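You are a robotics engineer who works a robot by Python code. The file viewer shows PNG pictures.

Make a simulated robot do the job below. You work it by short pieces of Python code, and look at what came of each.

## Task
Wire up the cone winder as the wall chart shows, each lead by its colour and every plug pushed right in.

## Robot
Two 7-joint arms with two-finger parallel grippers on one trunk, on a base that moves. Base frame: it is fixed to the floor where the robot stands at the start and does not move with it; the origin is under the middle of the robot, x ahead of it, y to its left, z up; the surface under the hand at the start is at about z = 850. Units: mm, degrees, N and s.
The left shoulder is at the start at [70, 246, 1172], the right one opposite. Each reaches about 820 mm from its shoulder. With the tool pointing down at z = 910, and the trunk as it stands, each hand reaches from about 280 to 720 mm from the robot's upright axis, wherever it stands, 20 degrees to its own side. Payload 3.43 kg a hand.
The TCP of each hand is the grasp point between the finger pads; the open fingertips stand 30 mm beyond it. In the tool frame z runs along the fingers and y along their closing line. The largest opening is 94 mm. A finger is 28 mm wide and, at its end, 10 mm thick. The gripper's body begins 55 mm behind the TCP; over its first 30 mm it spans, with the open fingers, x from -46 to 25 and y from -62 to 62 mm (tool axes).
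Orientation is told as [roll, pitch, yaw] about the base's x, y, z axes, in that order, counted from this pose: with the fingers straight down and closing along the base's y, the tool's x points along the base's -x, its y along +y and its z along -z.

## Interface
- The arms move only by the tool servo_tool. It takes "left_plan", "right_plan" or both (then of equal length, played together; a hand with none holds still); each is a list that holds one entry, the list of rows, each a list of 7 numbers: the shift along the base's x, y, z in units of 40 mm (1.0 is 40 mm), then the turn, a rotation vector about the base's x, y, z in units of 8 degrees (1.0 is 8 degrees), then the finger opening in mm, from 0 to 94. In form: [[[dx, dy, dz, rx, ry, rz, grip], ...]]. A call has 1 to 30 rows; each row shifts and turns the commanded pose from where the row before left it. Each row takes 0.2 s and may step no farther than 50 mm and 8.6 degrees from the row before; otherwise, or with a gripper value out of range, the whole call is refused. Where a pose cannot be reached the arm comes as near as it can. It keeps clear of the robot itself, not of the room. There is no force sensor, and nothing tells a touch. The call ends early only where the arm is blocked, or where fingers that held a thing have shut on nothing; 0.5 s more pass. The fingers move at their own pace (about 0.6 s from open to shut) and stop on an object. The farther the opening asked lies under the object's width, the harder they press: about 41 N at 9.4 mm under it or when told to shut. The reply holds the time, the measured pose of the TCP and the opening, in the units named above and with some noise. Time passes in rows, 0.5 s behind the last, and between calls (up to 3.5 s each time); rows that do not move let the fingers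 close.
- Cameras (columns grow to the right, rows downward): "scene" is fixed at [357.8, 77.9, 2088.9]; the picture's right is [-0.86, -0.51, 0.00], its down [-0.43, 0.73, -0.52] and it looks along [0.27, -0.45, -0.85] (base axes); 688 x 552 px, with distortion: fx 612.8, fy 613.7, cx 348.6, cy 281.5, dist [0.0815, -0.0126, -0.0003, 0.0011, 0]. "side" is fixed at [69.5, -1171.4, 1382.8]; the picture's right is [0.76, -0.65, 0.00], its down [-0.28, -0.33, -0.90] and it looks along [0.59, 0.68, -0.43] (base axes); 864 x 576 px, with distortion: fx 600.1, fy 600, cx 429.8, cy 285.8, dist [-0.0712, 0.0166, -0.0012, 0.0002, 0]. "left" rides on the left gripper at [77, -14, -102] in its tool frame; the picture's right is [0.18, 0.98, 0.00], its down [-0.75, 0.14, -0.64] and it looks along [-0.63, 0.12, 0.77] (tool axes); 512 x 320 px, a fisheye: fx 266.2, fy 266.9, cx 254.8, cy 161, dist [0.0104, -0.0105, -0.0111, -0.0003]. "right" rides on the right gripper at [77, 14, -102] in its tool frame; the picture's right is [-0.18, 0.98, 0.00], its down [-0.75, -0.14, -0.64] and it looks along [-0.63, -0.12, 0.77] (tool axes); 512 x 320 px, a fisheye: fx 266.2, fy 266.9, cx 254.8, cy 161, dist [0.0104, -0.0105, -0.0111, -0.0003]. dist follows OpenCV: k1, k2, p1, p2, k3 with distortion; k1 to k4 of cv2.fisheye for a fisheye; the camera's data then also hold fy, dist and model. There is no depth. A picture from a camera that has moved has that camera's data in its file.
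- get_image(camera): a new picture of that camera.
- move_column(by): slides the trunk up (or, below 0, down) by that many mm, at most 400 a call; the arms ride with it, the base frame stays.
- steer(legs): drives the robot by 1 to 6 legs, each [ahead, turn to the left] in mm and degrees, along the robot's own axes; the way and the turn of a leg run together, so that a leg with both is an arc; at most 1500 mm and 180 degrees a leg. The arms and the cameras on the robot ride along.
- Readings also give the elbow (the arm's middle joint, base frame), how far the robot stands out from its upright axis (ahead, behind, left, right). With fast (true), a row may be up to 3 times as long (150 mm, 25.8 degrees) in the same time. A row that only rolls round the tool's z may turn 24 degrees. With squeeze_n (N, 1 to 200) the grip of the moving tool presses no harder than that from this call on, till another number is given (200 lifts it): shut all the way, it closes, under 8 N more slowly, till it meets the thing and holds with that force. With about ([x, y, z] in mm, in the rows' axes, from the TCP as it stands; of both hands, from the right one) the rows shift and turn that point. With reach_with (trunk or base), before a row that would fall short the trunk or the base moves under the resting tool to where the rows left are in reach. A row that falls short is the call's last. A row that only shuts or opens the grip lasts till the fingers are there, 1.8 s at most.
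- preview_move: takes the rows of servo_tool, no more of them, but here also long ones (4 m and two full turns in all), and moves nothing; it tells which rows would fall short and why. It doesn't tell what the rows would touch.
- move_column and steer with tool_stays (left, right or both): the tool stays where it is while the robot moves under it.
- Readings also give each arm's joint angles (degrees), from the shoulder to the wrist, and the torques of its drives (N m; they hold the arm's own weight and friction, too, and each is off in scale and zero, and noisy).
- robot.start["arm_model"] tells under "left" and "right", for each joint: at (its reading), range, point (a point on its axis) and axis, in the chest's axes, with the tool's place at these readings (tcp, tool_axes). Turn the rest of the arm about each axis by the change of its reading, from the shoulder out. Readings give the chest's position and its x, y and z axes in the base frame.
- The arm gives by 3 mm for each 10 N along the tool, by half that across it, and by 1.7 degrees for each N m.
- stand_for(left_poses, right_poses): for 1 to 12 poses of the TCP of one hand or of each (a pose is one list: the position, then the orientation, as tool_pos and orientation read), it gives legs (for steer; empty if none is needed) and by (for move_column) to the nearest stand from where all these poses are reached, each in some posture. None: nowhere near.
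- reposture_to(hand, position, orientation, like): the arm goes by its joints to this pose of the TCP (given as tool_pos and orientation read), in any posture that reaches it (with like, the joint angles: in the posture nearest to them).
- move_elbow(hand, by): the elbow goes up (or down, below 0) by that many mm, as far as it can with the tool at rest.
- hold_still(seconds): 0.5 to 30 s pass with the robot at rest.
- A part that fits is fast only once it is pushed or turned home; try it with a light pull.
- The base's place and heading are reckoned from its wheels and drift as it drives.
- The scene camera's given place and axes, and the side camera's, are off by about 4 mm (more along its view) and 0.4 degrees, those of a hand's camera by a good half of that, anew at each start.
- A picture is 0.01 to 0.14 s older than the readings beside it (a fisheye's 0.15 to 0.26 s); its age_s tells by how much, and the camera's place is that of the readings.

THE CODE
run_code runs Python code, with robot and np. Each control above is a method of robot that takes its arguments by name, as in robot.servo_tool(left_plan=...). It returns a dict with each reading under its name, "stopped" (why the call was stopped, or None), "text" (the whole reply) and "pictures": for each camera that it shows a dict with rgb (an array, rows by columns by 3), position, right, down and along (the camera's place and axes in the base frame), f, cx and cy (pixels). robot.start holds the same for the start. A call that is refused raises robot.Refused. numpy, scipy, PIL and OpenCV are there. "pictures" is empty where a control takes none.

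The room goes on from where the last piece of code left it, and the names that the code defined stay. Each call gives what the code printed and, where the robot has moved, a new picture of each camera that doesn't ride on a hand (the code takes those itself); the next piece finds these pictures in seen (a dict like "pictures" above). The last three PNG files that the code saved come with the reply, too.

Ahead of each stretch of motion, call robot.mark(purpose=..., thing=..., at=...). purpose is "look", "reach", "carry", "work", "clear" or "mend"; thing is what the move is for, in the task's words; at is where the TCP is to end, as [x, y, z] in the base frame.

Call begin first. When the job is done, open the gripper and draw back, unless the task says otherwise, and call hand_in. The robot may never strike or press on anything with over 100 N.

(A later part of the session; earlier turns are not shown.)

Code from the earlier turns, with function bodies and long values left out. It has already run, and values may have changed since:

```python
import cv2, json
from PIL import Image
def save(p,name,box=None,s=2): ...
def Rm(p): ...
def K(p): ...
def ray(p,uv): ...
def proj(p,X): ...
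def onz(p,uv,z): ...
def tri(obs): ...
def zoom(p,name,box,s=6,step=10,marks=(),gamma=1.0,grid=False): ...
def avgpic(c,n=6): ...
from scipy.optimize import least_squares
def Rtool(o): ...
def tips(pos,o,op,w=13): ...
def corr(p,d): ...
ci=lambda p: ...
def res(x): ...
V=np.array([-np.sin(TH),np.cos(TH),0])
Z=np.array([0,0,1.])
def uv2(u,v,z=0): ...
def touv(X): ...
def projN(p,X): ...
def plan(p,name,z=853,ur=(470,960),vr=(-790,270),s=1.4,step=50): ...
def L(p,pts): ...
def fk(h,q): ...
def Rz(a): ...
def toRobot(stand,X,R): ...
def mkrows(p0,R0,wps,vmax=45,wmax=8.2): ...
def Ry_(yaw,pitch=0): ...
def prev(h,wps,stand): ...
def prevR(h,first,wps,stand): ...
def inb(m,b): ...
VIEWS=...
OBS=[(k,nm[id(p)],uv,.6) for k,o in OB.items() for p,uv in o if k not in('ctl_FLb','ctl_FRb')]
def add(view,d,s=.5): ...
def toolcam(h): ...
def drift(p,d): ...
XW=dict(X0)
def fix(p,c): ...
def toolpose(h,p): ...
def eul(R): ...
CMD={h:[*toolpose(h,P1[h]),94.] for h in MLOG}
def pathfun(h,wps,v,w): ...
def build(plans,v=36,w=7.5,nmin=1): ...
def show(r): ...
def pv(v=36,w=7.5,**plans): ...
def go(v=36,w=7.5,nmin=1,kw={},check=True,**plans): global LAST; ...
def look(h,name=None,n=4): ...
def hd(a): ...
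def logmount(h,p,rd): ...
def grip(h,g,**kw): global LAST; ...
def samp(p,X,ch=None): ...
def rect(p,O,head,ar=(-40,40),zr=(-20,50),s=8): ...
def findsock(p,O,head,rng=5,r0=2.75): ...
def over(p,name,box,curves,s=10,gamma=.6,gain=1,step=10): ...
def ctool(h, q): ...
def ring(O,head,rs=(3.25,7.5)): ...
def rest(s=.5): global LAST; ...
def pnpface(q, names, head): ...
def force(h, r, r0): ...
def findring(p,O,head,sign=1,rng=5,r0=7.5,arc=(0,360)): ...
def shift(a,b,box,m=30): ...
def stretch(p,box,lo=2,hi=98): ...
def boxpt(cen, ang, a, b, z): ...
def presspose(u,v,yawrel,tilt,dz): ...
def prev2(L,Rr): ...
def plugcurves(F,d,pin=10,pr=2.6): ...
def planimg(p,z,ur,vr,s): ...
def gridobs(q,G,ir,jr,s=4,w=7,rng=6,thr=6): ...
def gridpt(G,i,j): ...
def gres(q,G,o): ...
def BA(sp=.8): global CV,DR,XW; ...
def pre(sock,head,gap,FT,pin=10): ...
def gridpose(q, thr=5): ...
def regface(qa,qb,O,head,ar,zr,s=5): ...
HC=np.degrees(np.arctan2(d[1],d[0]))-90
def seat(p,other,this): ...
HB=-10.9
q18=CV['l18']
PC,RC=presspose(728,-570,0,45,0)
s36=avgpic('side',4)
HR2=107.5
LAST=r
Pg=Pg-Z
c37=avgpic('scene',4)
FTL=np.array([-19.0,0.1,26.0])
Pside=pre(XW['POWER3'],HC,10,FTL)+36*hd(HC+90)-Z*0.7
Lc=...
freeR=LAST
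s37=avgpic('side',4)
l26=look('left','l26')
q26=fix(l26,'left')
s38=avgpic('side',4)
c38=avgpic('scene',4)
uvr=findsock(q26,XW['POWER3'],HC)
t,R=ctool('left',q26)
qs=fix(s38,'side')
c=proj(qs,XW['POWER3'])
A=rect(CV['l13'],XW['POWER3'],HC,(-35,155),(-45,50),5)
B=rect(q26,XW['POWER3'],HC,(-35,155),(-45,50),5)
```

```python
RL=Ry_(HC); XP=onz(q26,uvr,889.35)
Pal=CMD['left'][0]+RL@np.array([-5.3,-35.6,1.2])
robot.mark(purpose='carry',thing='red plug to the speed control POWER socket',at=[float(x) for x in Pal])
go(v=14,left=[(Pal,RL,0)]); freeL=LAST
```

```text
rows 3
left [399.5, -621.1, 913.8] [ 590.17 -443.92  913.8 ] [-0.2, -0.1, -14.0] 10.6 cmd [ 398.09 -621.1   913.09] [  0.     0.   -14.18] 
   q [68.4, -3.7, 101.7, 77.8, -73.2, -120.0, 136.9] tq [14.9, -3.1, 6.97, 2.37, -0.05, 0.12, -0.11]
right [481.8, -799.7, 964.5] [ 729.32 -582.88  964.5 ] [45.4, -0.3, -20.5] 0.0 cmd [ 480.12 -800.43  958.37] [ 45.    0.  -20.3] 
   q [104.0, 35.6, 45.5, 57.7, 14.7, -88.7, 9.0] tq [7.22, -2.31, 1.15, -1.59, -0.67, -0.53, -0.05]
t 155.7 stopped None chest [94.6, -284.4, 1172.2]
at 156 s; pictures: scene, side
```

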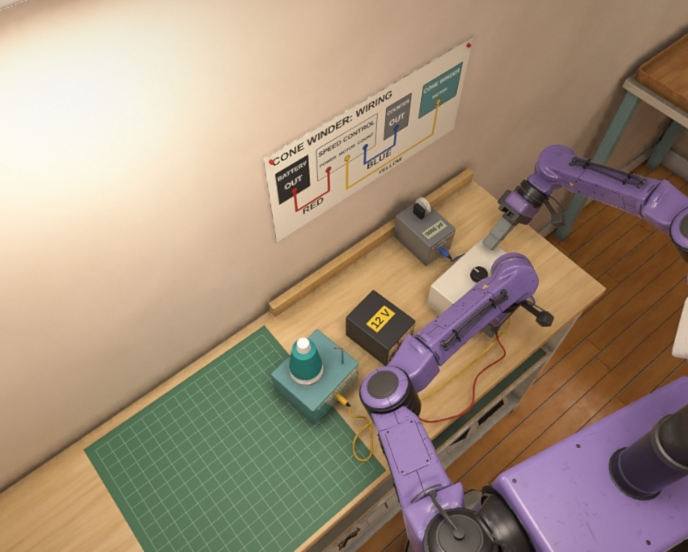

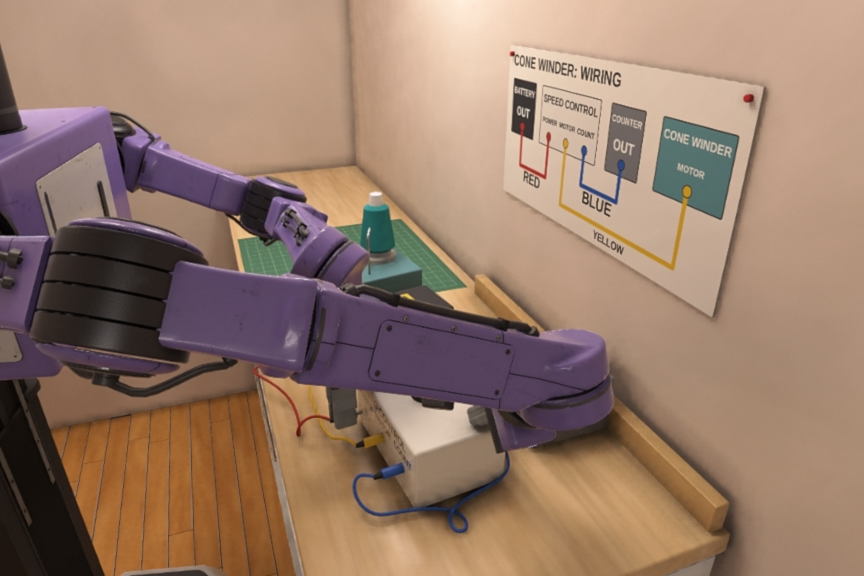

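```python
l27=look('left','l27'); q27=fix(l27,'left'); t,R=ctool('left',q27)
D=regface(q26,q27,XP,HC,(40,88),(12,28))
print(R.T@(XP+D-t)-FTL)
s39=avgpic('side',4); qs=fix(s39,'side'); c=proj(qs,XW['POWER3'])
save(l27,'a.png')
over(qs,'b.png',(int(c[0])-35,int(c[1])-20,int(c[0])+15,int(c[1])+25),ring(XW['POWER3'],HC)+plugcurves(XW['POWER3']-15*hd(HC),hd(HC),pin=9),s=18)
zoom(qs,'c.png',(int(c[0])-35,int(c[1])-20,int(c[0])+15,int(c[1])+25),18)
```

```text
cam-tcp [ 398.97 -621.09  913.97] [ -0.18  -0.09 -14.02]
face moved (along,right) -1.67 -1.71 0.966
[-13.28  -0.64  -1.33]
at 156 s; pictures: a.png, b.png, c.png
```

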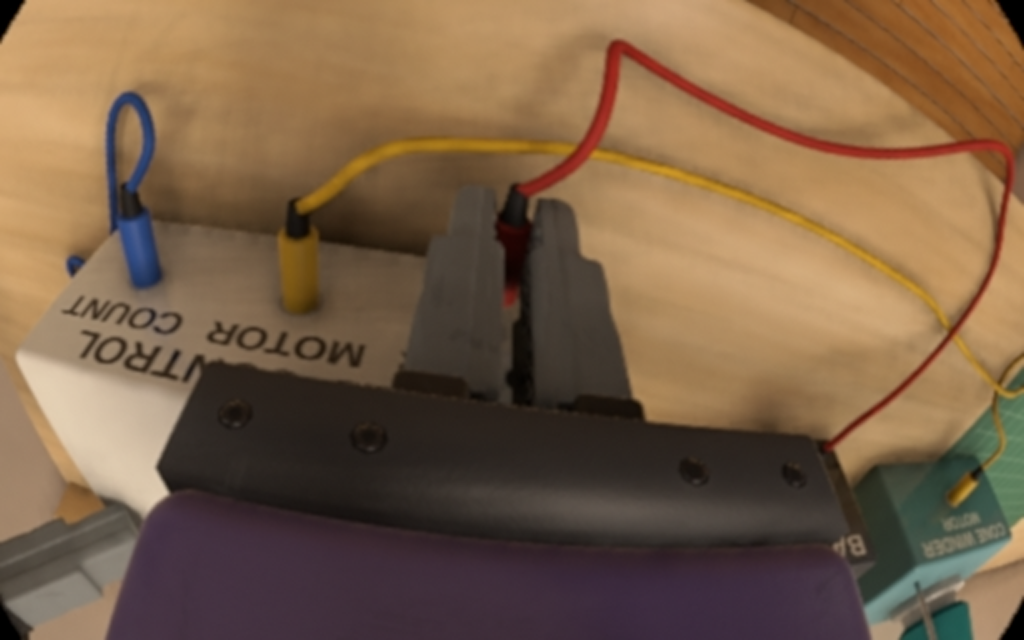

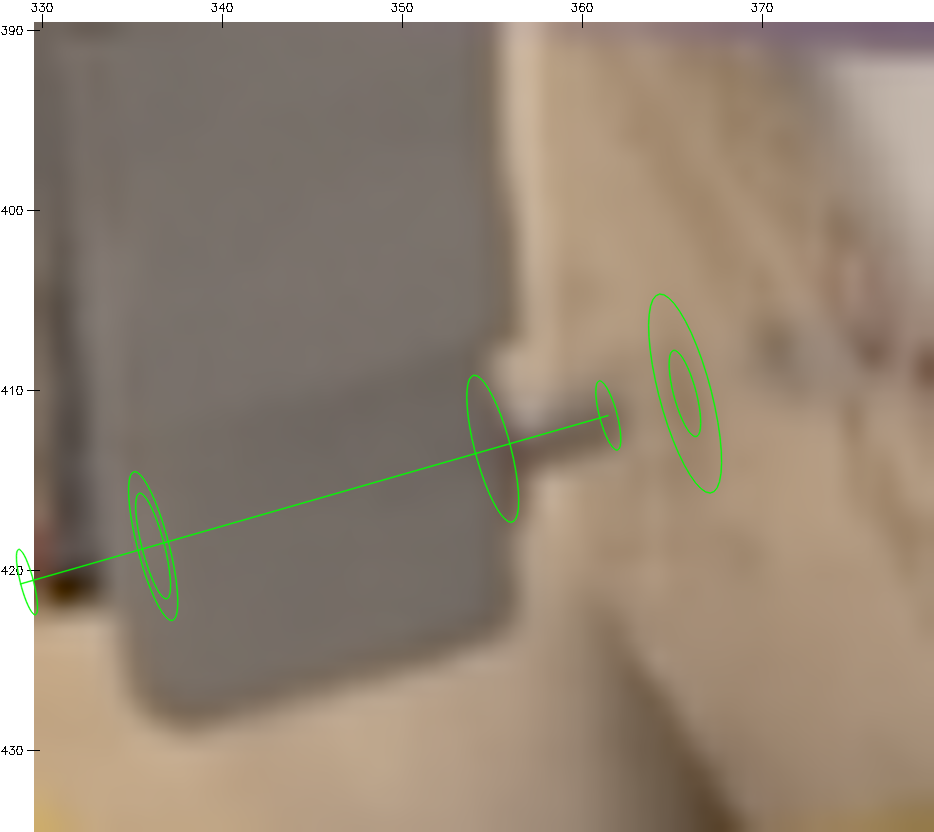

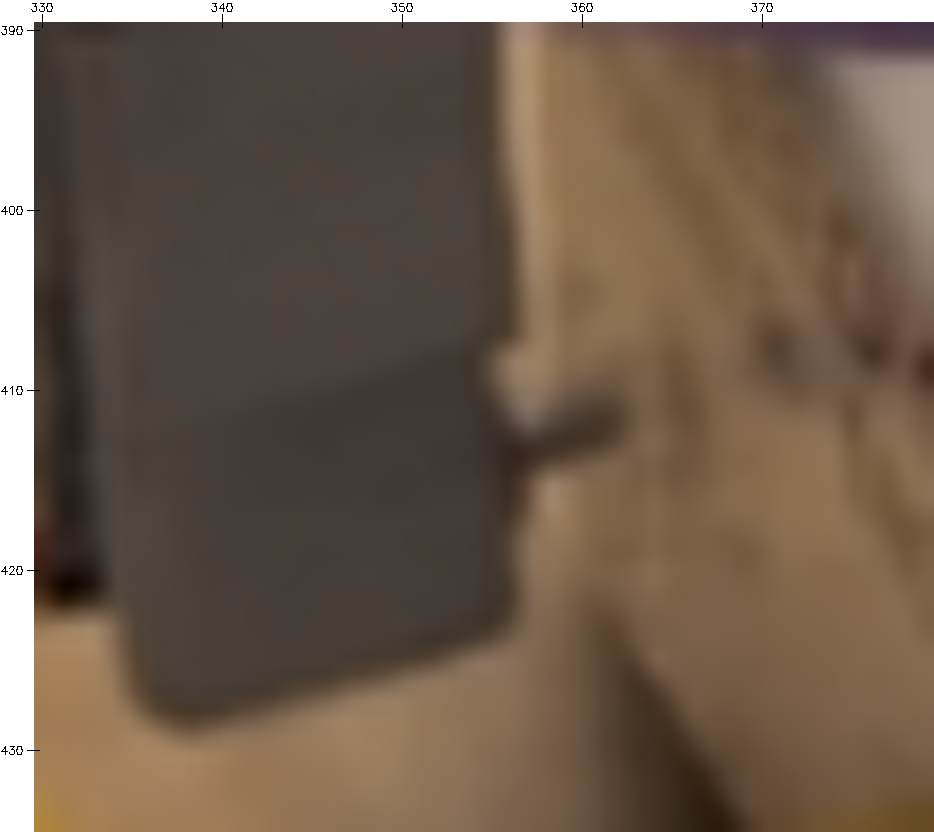

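```python
dpx,sc_=shift(s38,s39,(320,403,344,417),25); print(dpx,sc_)
t26,R26=ctool('left',q26)
Xf=t26+R26@[0,-15,28]
def feats():
    out=[]
    for ar,zr in [((40,62),(12,28)),((62,88),(12,28)),((96,145),(12,28))]:
        A={'rgb':rect(q26,XP,HC,(ar[0]-8,ar[1]+8),(zr[0]-8,zr[1]+8),5)};B={'rgb':rect(q27,XP,HC,(ar[0]-8,ar[1]+8),(zr[0]-8,zr[1]+8),5)}
        H,W_=A['rgb'].shape[:2]; d,s_=shift(A,B,(40,40,W_-40,H-40),40)
        C=XP+np.mean(ar)*hd(HC-90)+np.mean(zr)*Z
        out.append((C,proj(q27,C+d[0]/5*hd(HC-90)-d[1]/5*Z))); print(d/5,s_)
    return out
FE=feats()
def res(x):
    dl=RL@x; qq=dict(q27); qq['position']=q27['position']-t+t26+dl
    r=[(proj(qq,C)-uv)/.3 for C,uv in FE]
    r.append((proj(qs,Xf+dl)-proj(qs,Xf)-dpx)/.2)
    return np.concatenate(r)
s=least_squares(res,[-5.3,-35.6,1.2]); print(s.x,s.fun)
print(R26.T@(XP-t26)-FTL, R.T@(XP-t26-RL@s.x)-FTL)
```

```text
[13.34 14.83] 0.968
[-1.    1.63] 0.939
[-0.87  1.64] 0.988
[-0.63  1.55] 0.978
[ -6.46 -34.7    1.69] [ 0.45  0.17 -0.04  0.14 -0.43 -0.3  -0.14 -0.21]
[-20.36 -35.57   1.2 ] [-13.98  -0.93  -0.66]
at 156 s; pictures: none, as the robot has not moved
```

```python
P1=Pal+hd(HC)*2.0+hd(HC-90)*0.8+Z*.5
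Ph=P1+hd(HC)*(14.0-2.0)
P2=Ph+hd(HC)*5.8
robot.mark(purpose='work',thing='push the red plug into the POWER socket',at=[float(x) for x in Ph])
go(v=3,left=[(P1,RL,0),(P2,RL,0)])
print('force',force('left',LAST,freeL), 'right',force('right',LAST,freeR))
l28=look('left','l28'); q28=fix(l28,'left'); t,R=ctool('left',q28)
D2=regface(q26,q28,XP,HC,(45,88),(12,28))
print(R.T@(XP+D2-t)-FTL)
s40=avgpic('side',4); qs=fix(s40,'side')
print('control shift px',shift(s39,s40,(395,455,470,510),8),'yellow plug',shift(s39,s40,(352,432,390,452),8),'finger',shift(s39,s40,(333,418,354,431),14))
save(l28,'a.png')
zoom(qs,'c.png',(int(c[0])-45,int(c[1])-25,int(c[0])+35,int(c[1])+45),12)
```

```text
rows 7
left [412.6, -625.6, 915.2] [ 604.02 -443.6   915.2 ] [-0.1, 0.5, -13.9] 10.6 cmd [ 417.1  -626.72  913.59] [  0.     0.   -14.18] 
   q [68.4, -4.1, 103.0, 74.6, -73.1, -120.2, 133.9] tq [18.72, 1.04, 8.46, -0.39, -2.61, -0.45, -0.22]
right [481.5, -799.5, 964.6] [ 728.97 -582.79  964.6 ] [45.1, -0.5, -20.5] 0.0 cmd [ 480.12 -800.43  958.37] [ 45.    0.  -20.3] 
   q [103.9, 35.5, 45.5, 57.6, 14.5, -88.5, 8.9] tq [7.43, -3.11, 1.78, -1.0, -0.38, -1.09, -0.09]
t 157.4 stopped None chest [93.9, -284.0, 1171.2]
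force [12.48 -5.34 -0.84] right [-5.03  1.82 -6.92]
cam-tcp [ 412.6  -626.36  914.87] [ -0.15   0.6  -13.89]
face moved (along,right) -0.91 -1.34 0.97
[ 0.15  0.74 -0.68]
control shift px (array([-0.1 , -0.01]), 0.998) yellow plug (array([-0.07, -0.19]), 0.969) finger (array([11.47, -4.19]), 0.859)
at 157 s; pictures: scene, side, a.png, c.png
```

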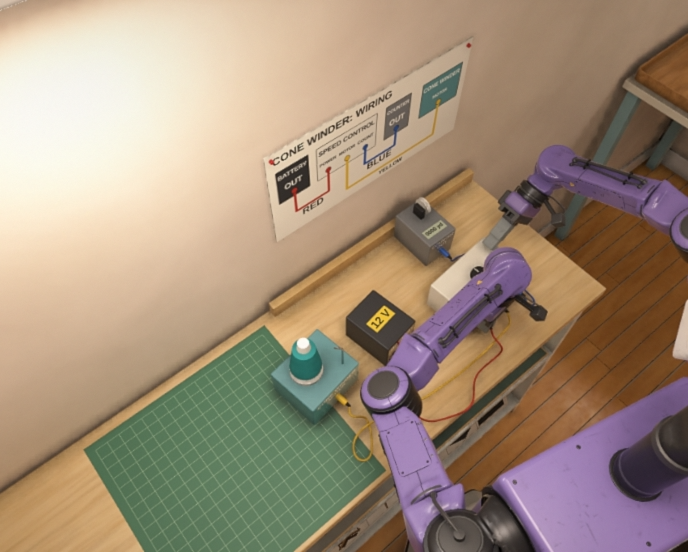

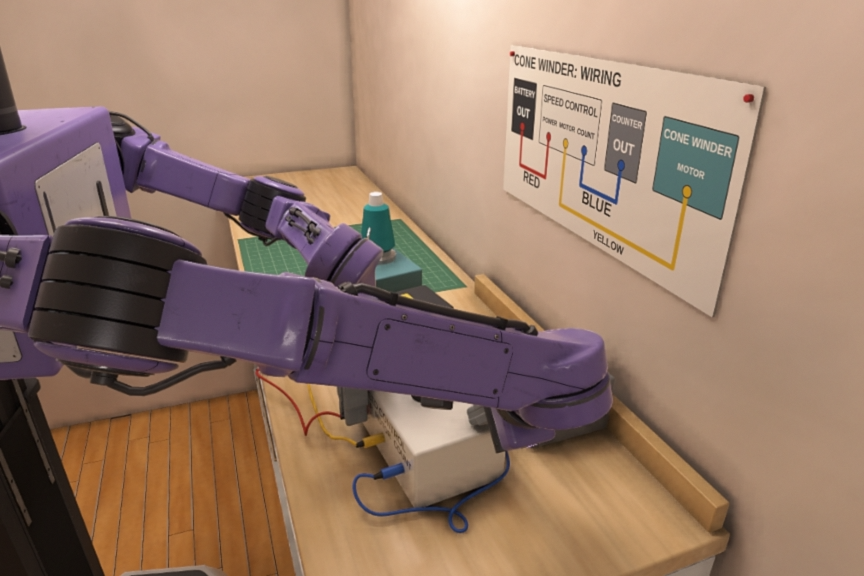

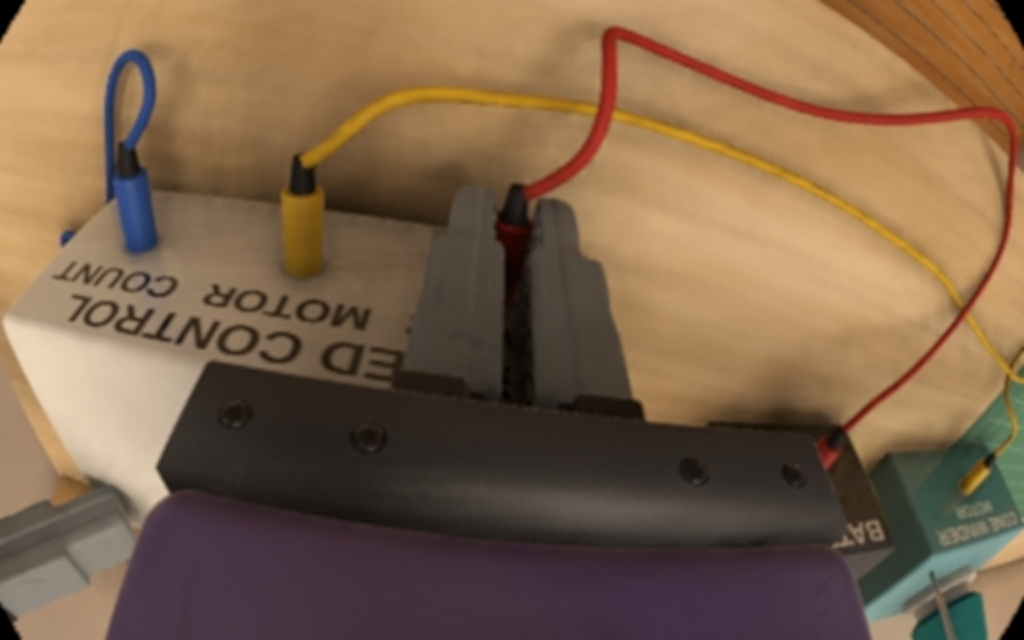

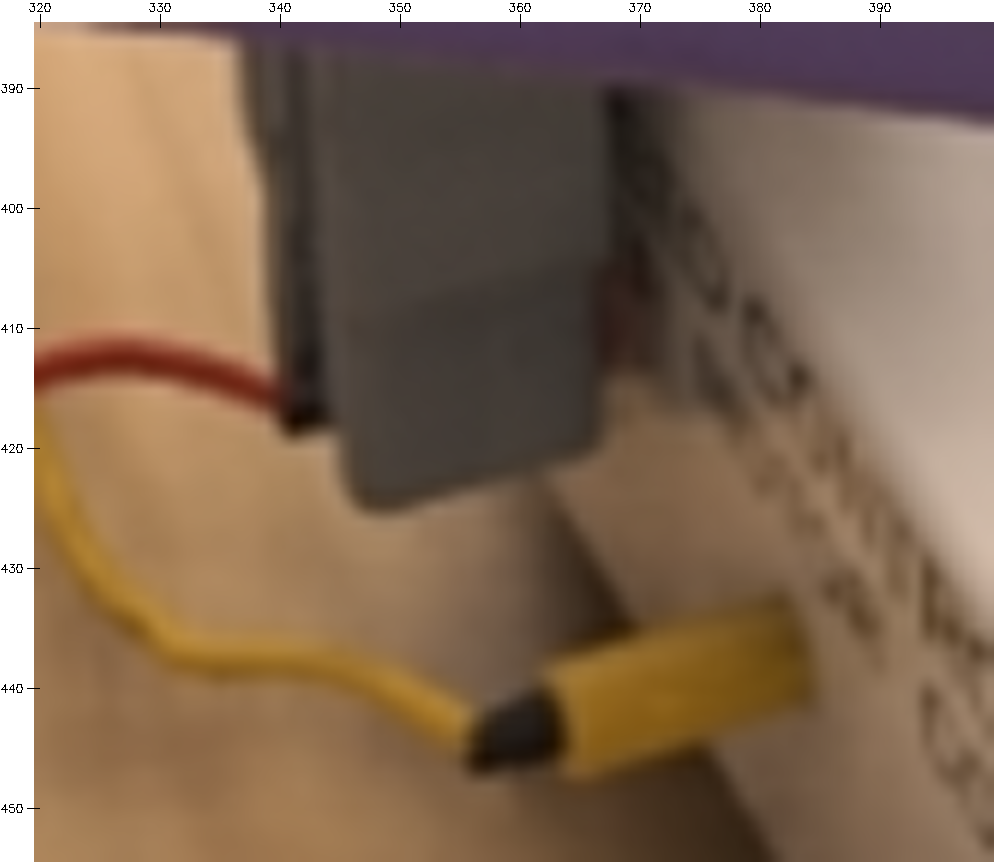

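```python
P3=Ph-hd(HC)*1.8
robot.mark(purpose='work',thing='light pull on the red plug in POWER',at=[float(x) for x in P3])
go(v=4,left=[(P3,RL,0)])
print('force',force('left',LAST,freeL), 'right',force('right',LAST,freeR))
l29=look('left','l29'); q29=fix(l29,'left'); t,R=ctool('left',q29)
D3=regface(q26,q29,XP,HC,(45,88),(12,28))
print(R.T@(XP+D3-t)-FTL)
s41=avgpic('side',4); qs=fix(s41,'side')
print('control shift px',shift(s39,s41,(395,455,470,510),8),'finger',shift(s40,s41,(338,408,358,428),5))
zoom(qs,'c.png',(int(c[0])-45,int(c[1])-25,int(c[0])+35,int(c[1])+45),12)
Pl=P3-hd(HC)*5+Z*55
Lend=[(Pl,RL,34),(uv2(585,-400,1010),RL,45),(uv2(570,-340,1035),RL,60)]
Rend=[(PC+Z*45,RC,0),(uv2(690,-620,1050),RC,25),(uv2(600,-680,1080),RC,60)]
print(pv(left=Lend,right=Rend)); print(touv(np.array(LAST['left_elbow'])),touv(np.array(LAST['right_elbow'])))
```

```text
rows 2
left [412.3, -625.6, 914.9] [ 603.73 -443.7   914.9 ] [-0.1, -0.2, -13.9] 10.6 cmd [ 409.73 -624.86  913.59] [  0.     0.   -14.18] 
   q [68.7, -4.0, 102.4, 75.2, -73.4, -120.0, 134.5] tq [15.65, -5.77, 6.71, 3.37, 0.47, 0.75, -0.19]
right [481.6, -799.6, 964.5] [ 729.1  -582.85  964.5 ] [45.3, -0.2, -20.6] 0.0 cmd [ 480.12 -800.43  958.37] [ 45.    0.  -20.3] 
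   q [104.1, 35.7, 45.4, 57.8, 14.6, -88.6, 9.1] tq [7.4, -3.08, 1.76, -1.57, -0.45, -0.27, -0.14]
t 158.3 stopped None chest [94.2, -285.7, 1171.7]
force [-2.34 -2.67  0.6 ] right [-0.47  1.8  -9.29]
cam-tcp [ 412.77 -626.07  913.27] [ -0.05  -0.28 -13.97]
face moved (along,right) -2.52 -2.32 0.971
[ 2.24  1.4  -2.  ]
control shift px (array([-0.08, -0.01]), 0.998) finger (array([0.01, 0.28]), 0.998)
every row is in reach
[ 562.02 -111.86 1072.6 ] [ 414.45 -688.9  1210.7 ]
at 158 s; pictures: scene, side, c.png
```

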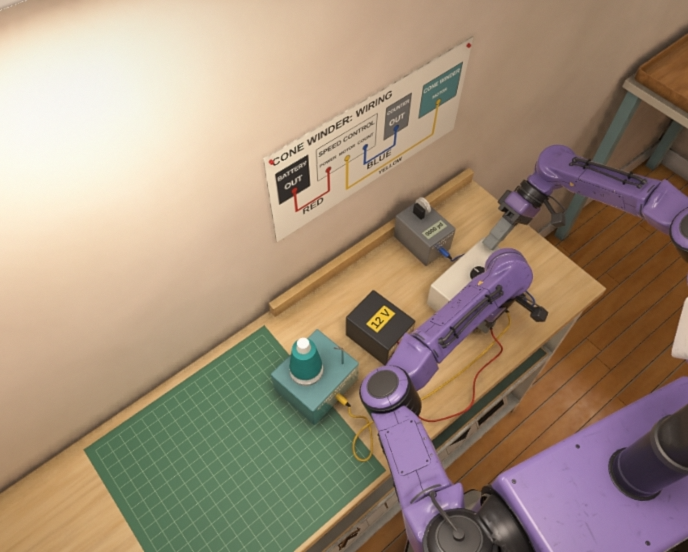

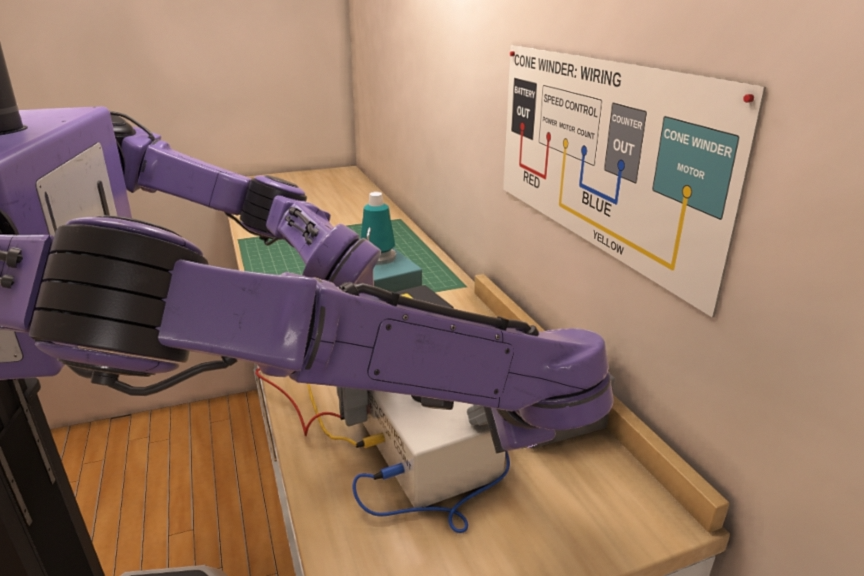

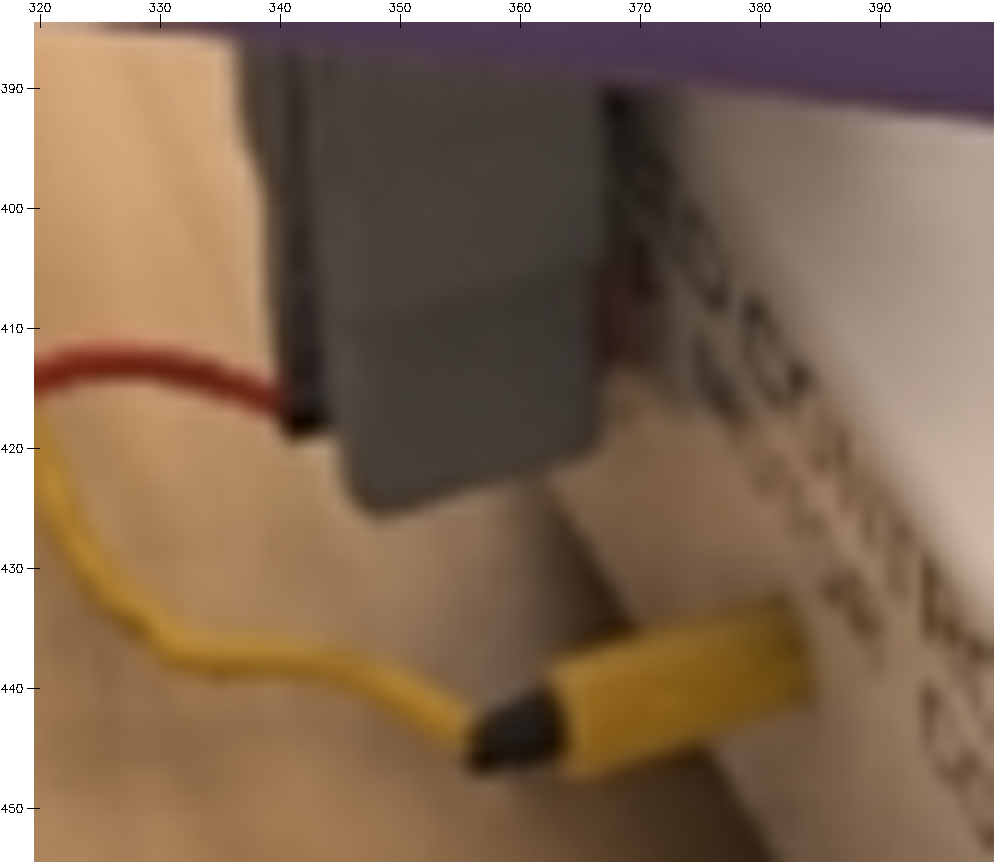

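```python
Lend=[(Pl,RL,34),(uv2(570,-435,1025),RL,70)]
Rend=[(PC+Z*48,RC,0),(uv2(650,-640,1085),RC,70)]
print(pv(left=Lend,right=Rend))
robot.mark(purpose='clear',thing='red plug in POWER and the speed control',at=[float(x) for x in Lend[-1][0]])
grip('left',30)
go(v=26,left=Lend,right=Rend)
```

```text
every row is in reach
left [410.0, -626.7, 913.9] [ 601.96 -445.53  913.9 ] [-0.4, 0.0, -13.9] 29.6 cmd [ 409.73 -624.86  913.59] [  0.     0.   -14.18] 
   q [68.6, -4.0, 102.4, 75.3, -73.6, -119.6, 134.3] tq [14.95, -2.3, 6.9, 3.06, -0.09, 0.12, -0.15]
right [481.5, -799.6, 964.4] [ 729.   -582.89  964.4 ] [45.4, -0.3, -20.6] 0.0 cmd [ 480.12 -800.43  958.37] [ 45.    0.  -20.3] 
   q [104.0, 35.6, 45.5, 57.8, 14.6, -88.6, 9.0] tq [7.29, -1.99, 1.3, -1.73, -0.64, -0.52, -0.12]
t 158.9 stopped None chest [92.1, -283.7, 1173.4]
rows 7
left [384.4, -607.7, 1025.2] [ 571.36 -436.59 1025.2 ] [-0.3, 0.2, -14.0] 69.3 cmd [ 383.68 -605.74 1025.  ] [  0.     0.   -14.18] 
   q [82.1, -2.4, 104.5, 84.5, -52.3, -130.2, 150.0] tq [15.27, -0.03, 7.21, 1.18, 0.06, 0.1, -0.04]
right [388.0, -824.8, 1083.3] [ 650.05 -638.96 1083.3 ] [44.9, -0.2, -20.1] 69.6 cmd [ 387.59 -825.76 1085.  ] [ 45.    0.  -20.3] 
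   q [127.9, 53.0, 39.8, 76.1, 11.9, -99.8, 21.6] tq [10.17, -6.18, 5.41, -2.87, 0.64, 0.11, -0.03]
t 161.8 stopped None chest [95.1, -286.2, 1172.1]
at 162 s; pictures: scene, side
```

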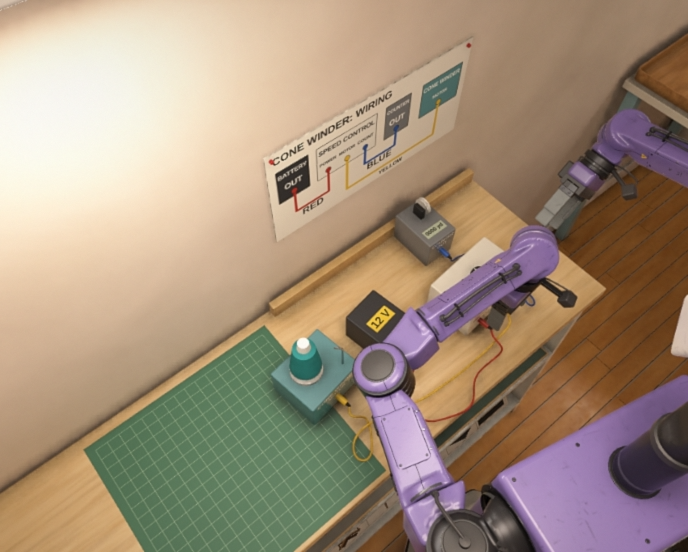

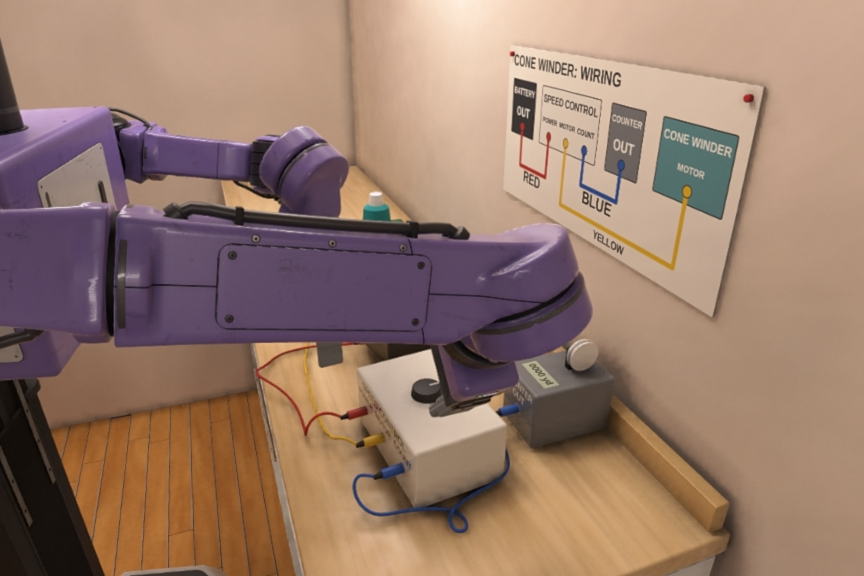

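```python
l30=look('left','l30'); r30=look('right'); s42=avgpic('side',6); c42=avgpic('scene',6)
save(l30,'a.png'); save(r30,'b.png')
zoom(s42,'c.png',(290,270,560,500),4,gamma=.8,step=20)
```

```text
cam-tcp [ 383.92 -607.11 1024.57] [ -0.3    0.2  -14.06]
cam-tcp [ 389.22 -825.06 1085.27] [ 44.88  -0.07 -20.06]
at 162 s; pictures: a.png, b.png, c.png
```

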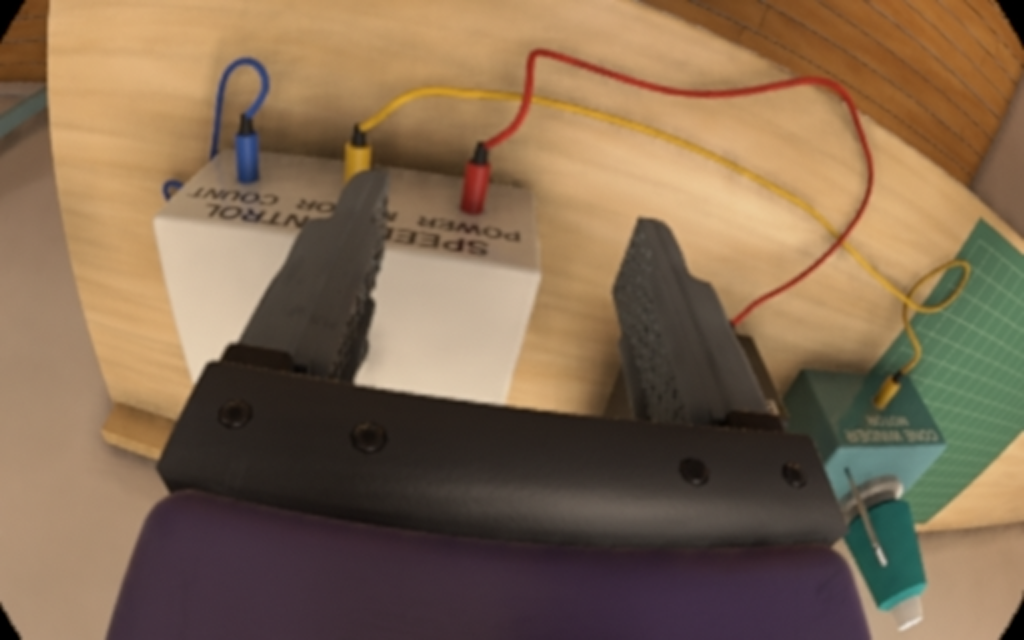

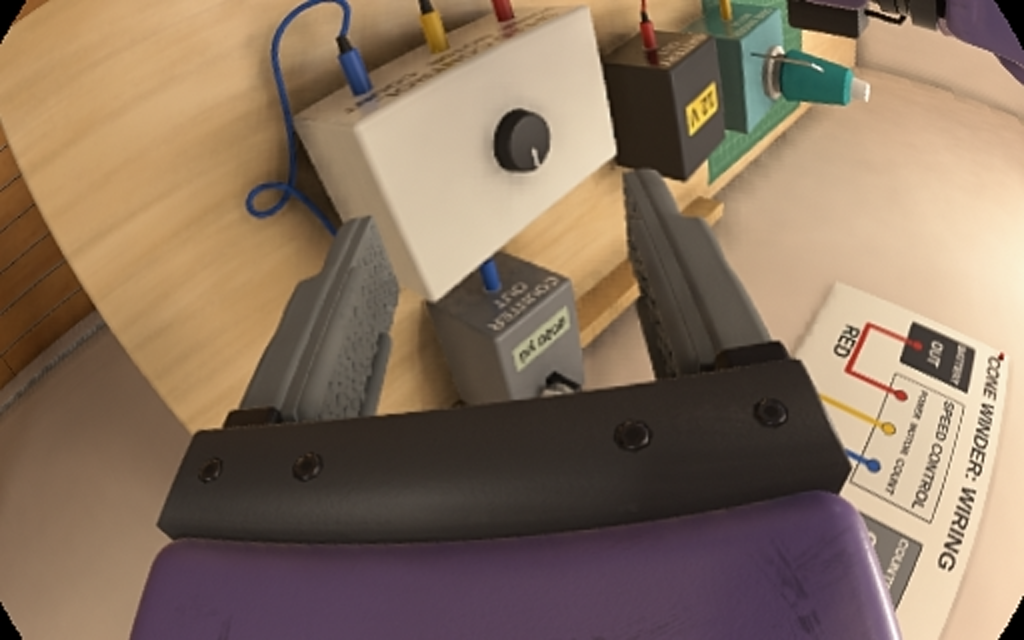

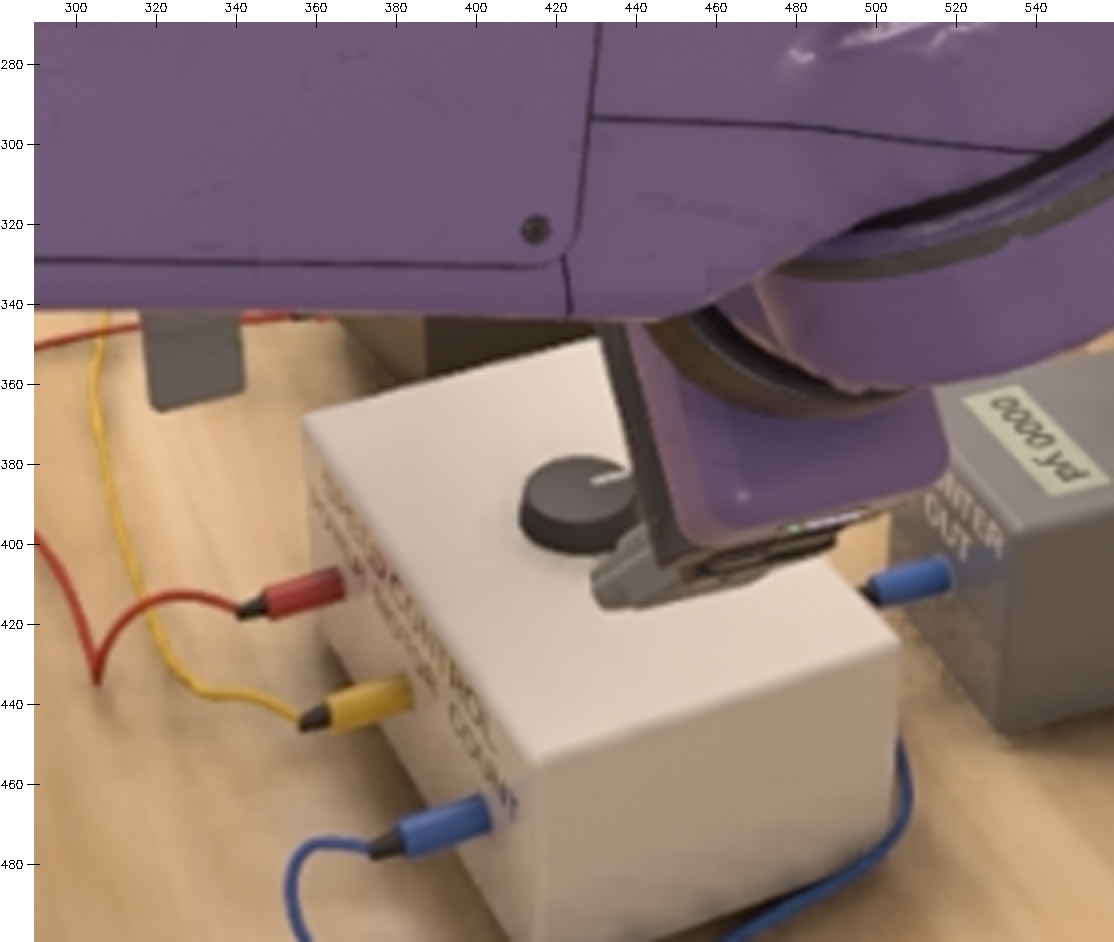

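```python
qs=fix(s42,'side'); cur=[]
for k in range(3): cur+=plugcurves(XW['POWER3']+60*k*hd(HC-90),hd(HC))[:4]
over(qs,'a.png',(330,395,415,490),cur,s=10)
print('control since last full view',shift(s36,s42,(395,455,470,510),8),'counter',shift(s36,s42,(520,400,600,450),8),'counter plug',shift(s36,s42,(497,400,524,420),5))
p0=VIEWS['sc0'][1]; print(VIEWS['sc0'][2])
qa=dict(fix(c37,'scene')); qb=dict(qa); qb['rgb']=robot.start['pictures']['scene']['rgb']
plan(qb,'t0.png',935,(580,920),(-660,20),1.6,20); plan(qa,'t1.png',935,(580,920),(-660,20),1.6,20)
Image.fromarray(np.vstack([np.array(Image.open('t0.png')),np.array(Image.open('t1.png'))])).save('b.png')
ims=[]
for p,box in [(l30,(218,62,258,116)),(l30,(103,48,143,102)),(l30,(424,168,464,222)),(r30,(305,0,345,54)),(r30,(225,112,265,166))]:
    a=np.clip(np.asarray(p['rgb'],float)/255,0,1)**.6*255
    ims.append(cv2.resize(a[box[1]:box[3],box[0]:box[2]].astype(np.uint8),None,fx=6,fy=6,interpolation=cv2.INTER_CUBIC))
Image.fromarray(np.hstack(ims)).save('c.png')
Image.open('a.png').save('a2.png')
```

```text
control since last full view (array([ 0.92, -0.08]), 0.965) counter (array([1.85, 0.04]), 0.84) counter plug (array([ 0.13, -0.05]), 0.989)
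0
at 162 s; pictures: b.png, c.png, a2.png
```

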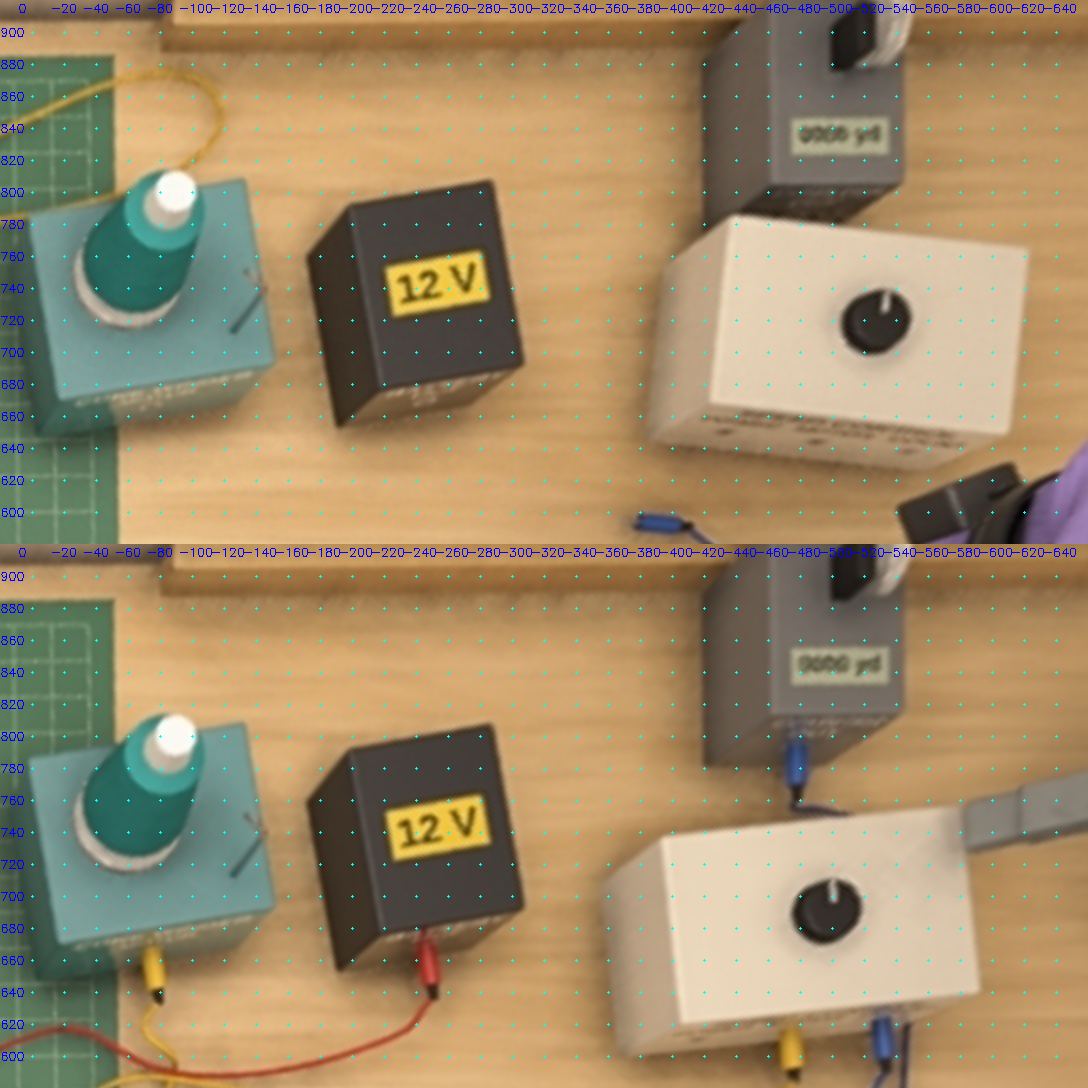

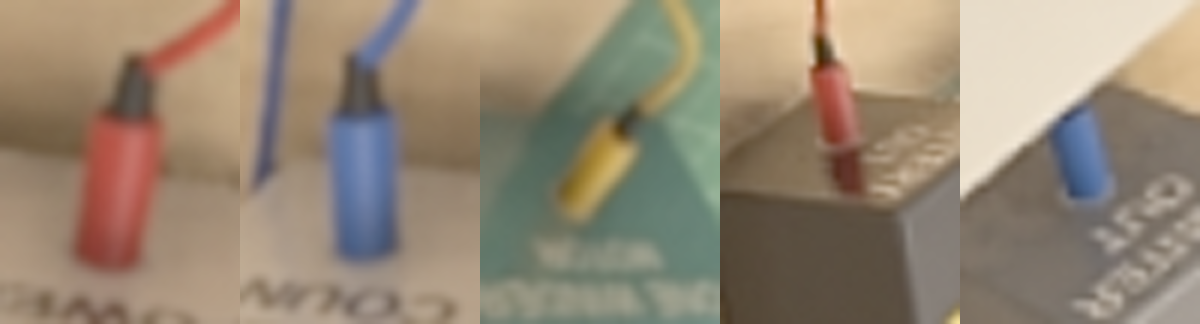

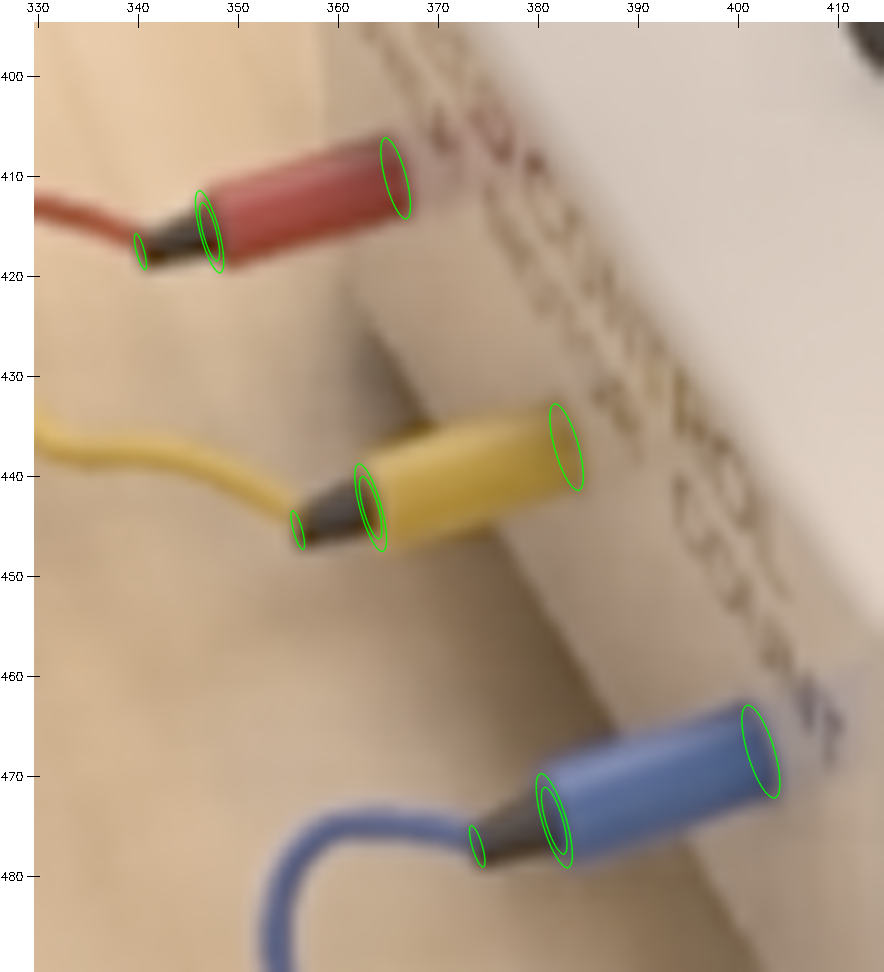

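Request:
hand_in()

```text
Handed in.
```

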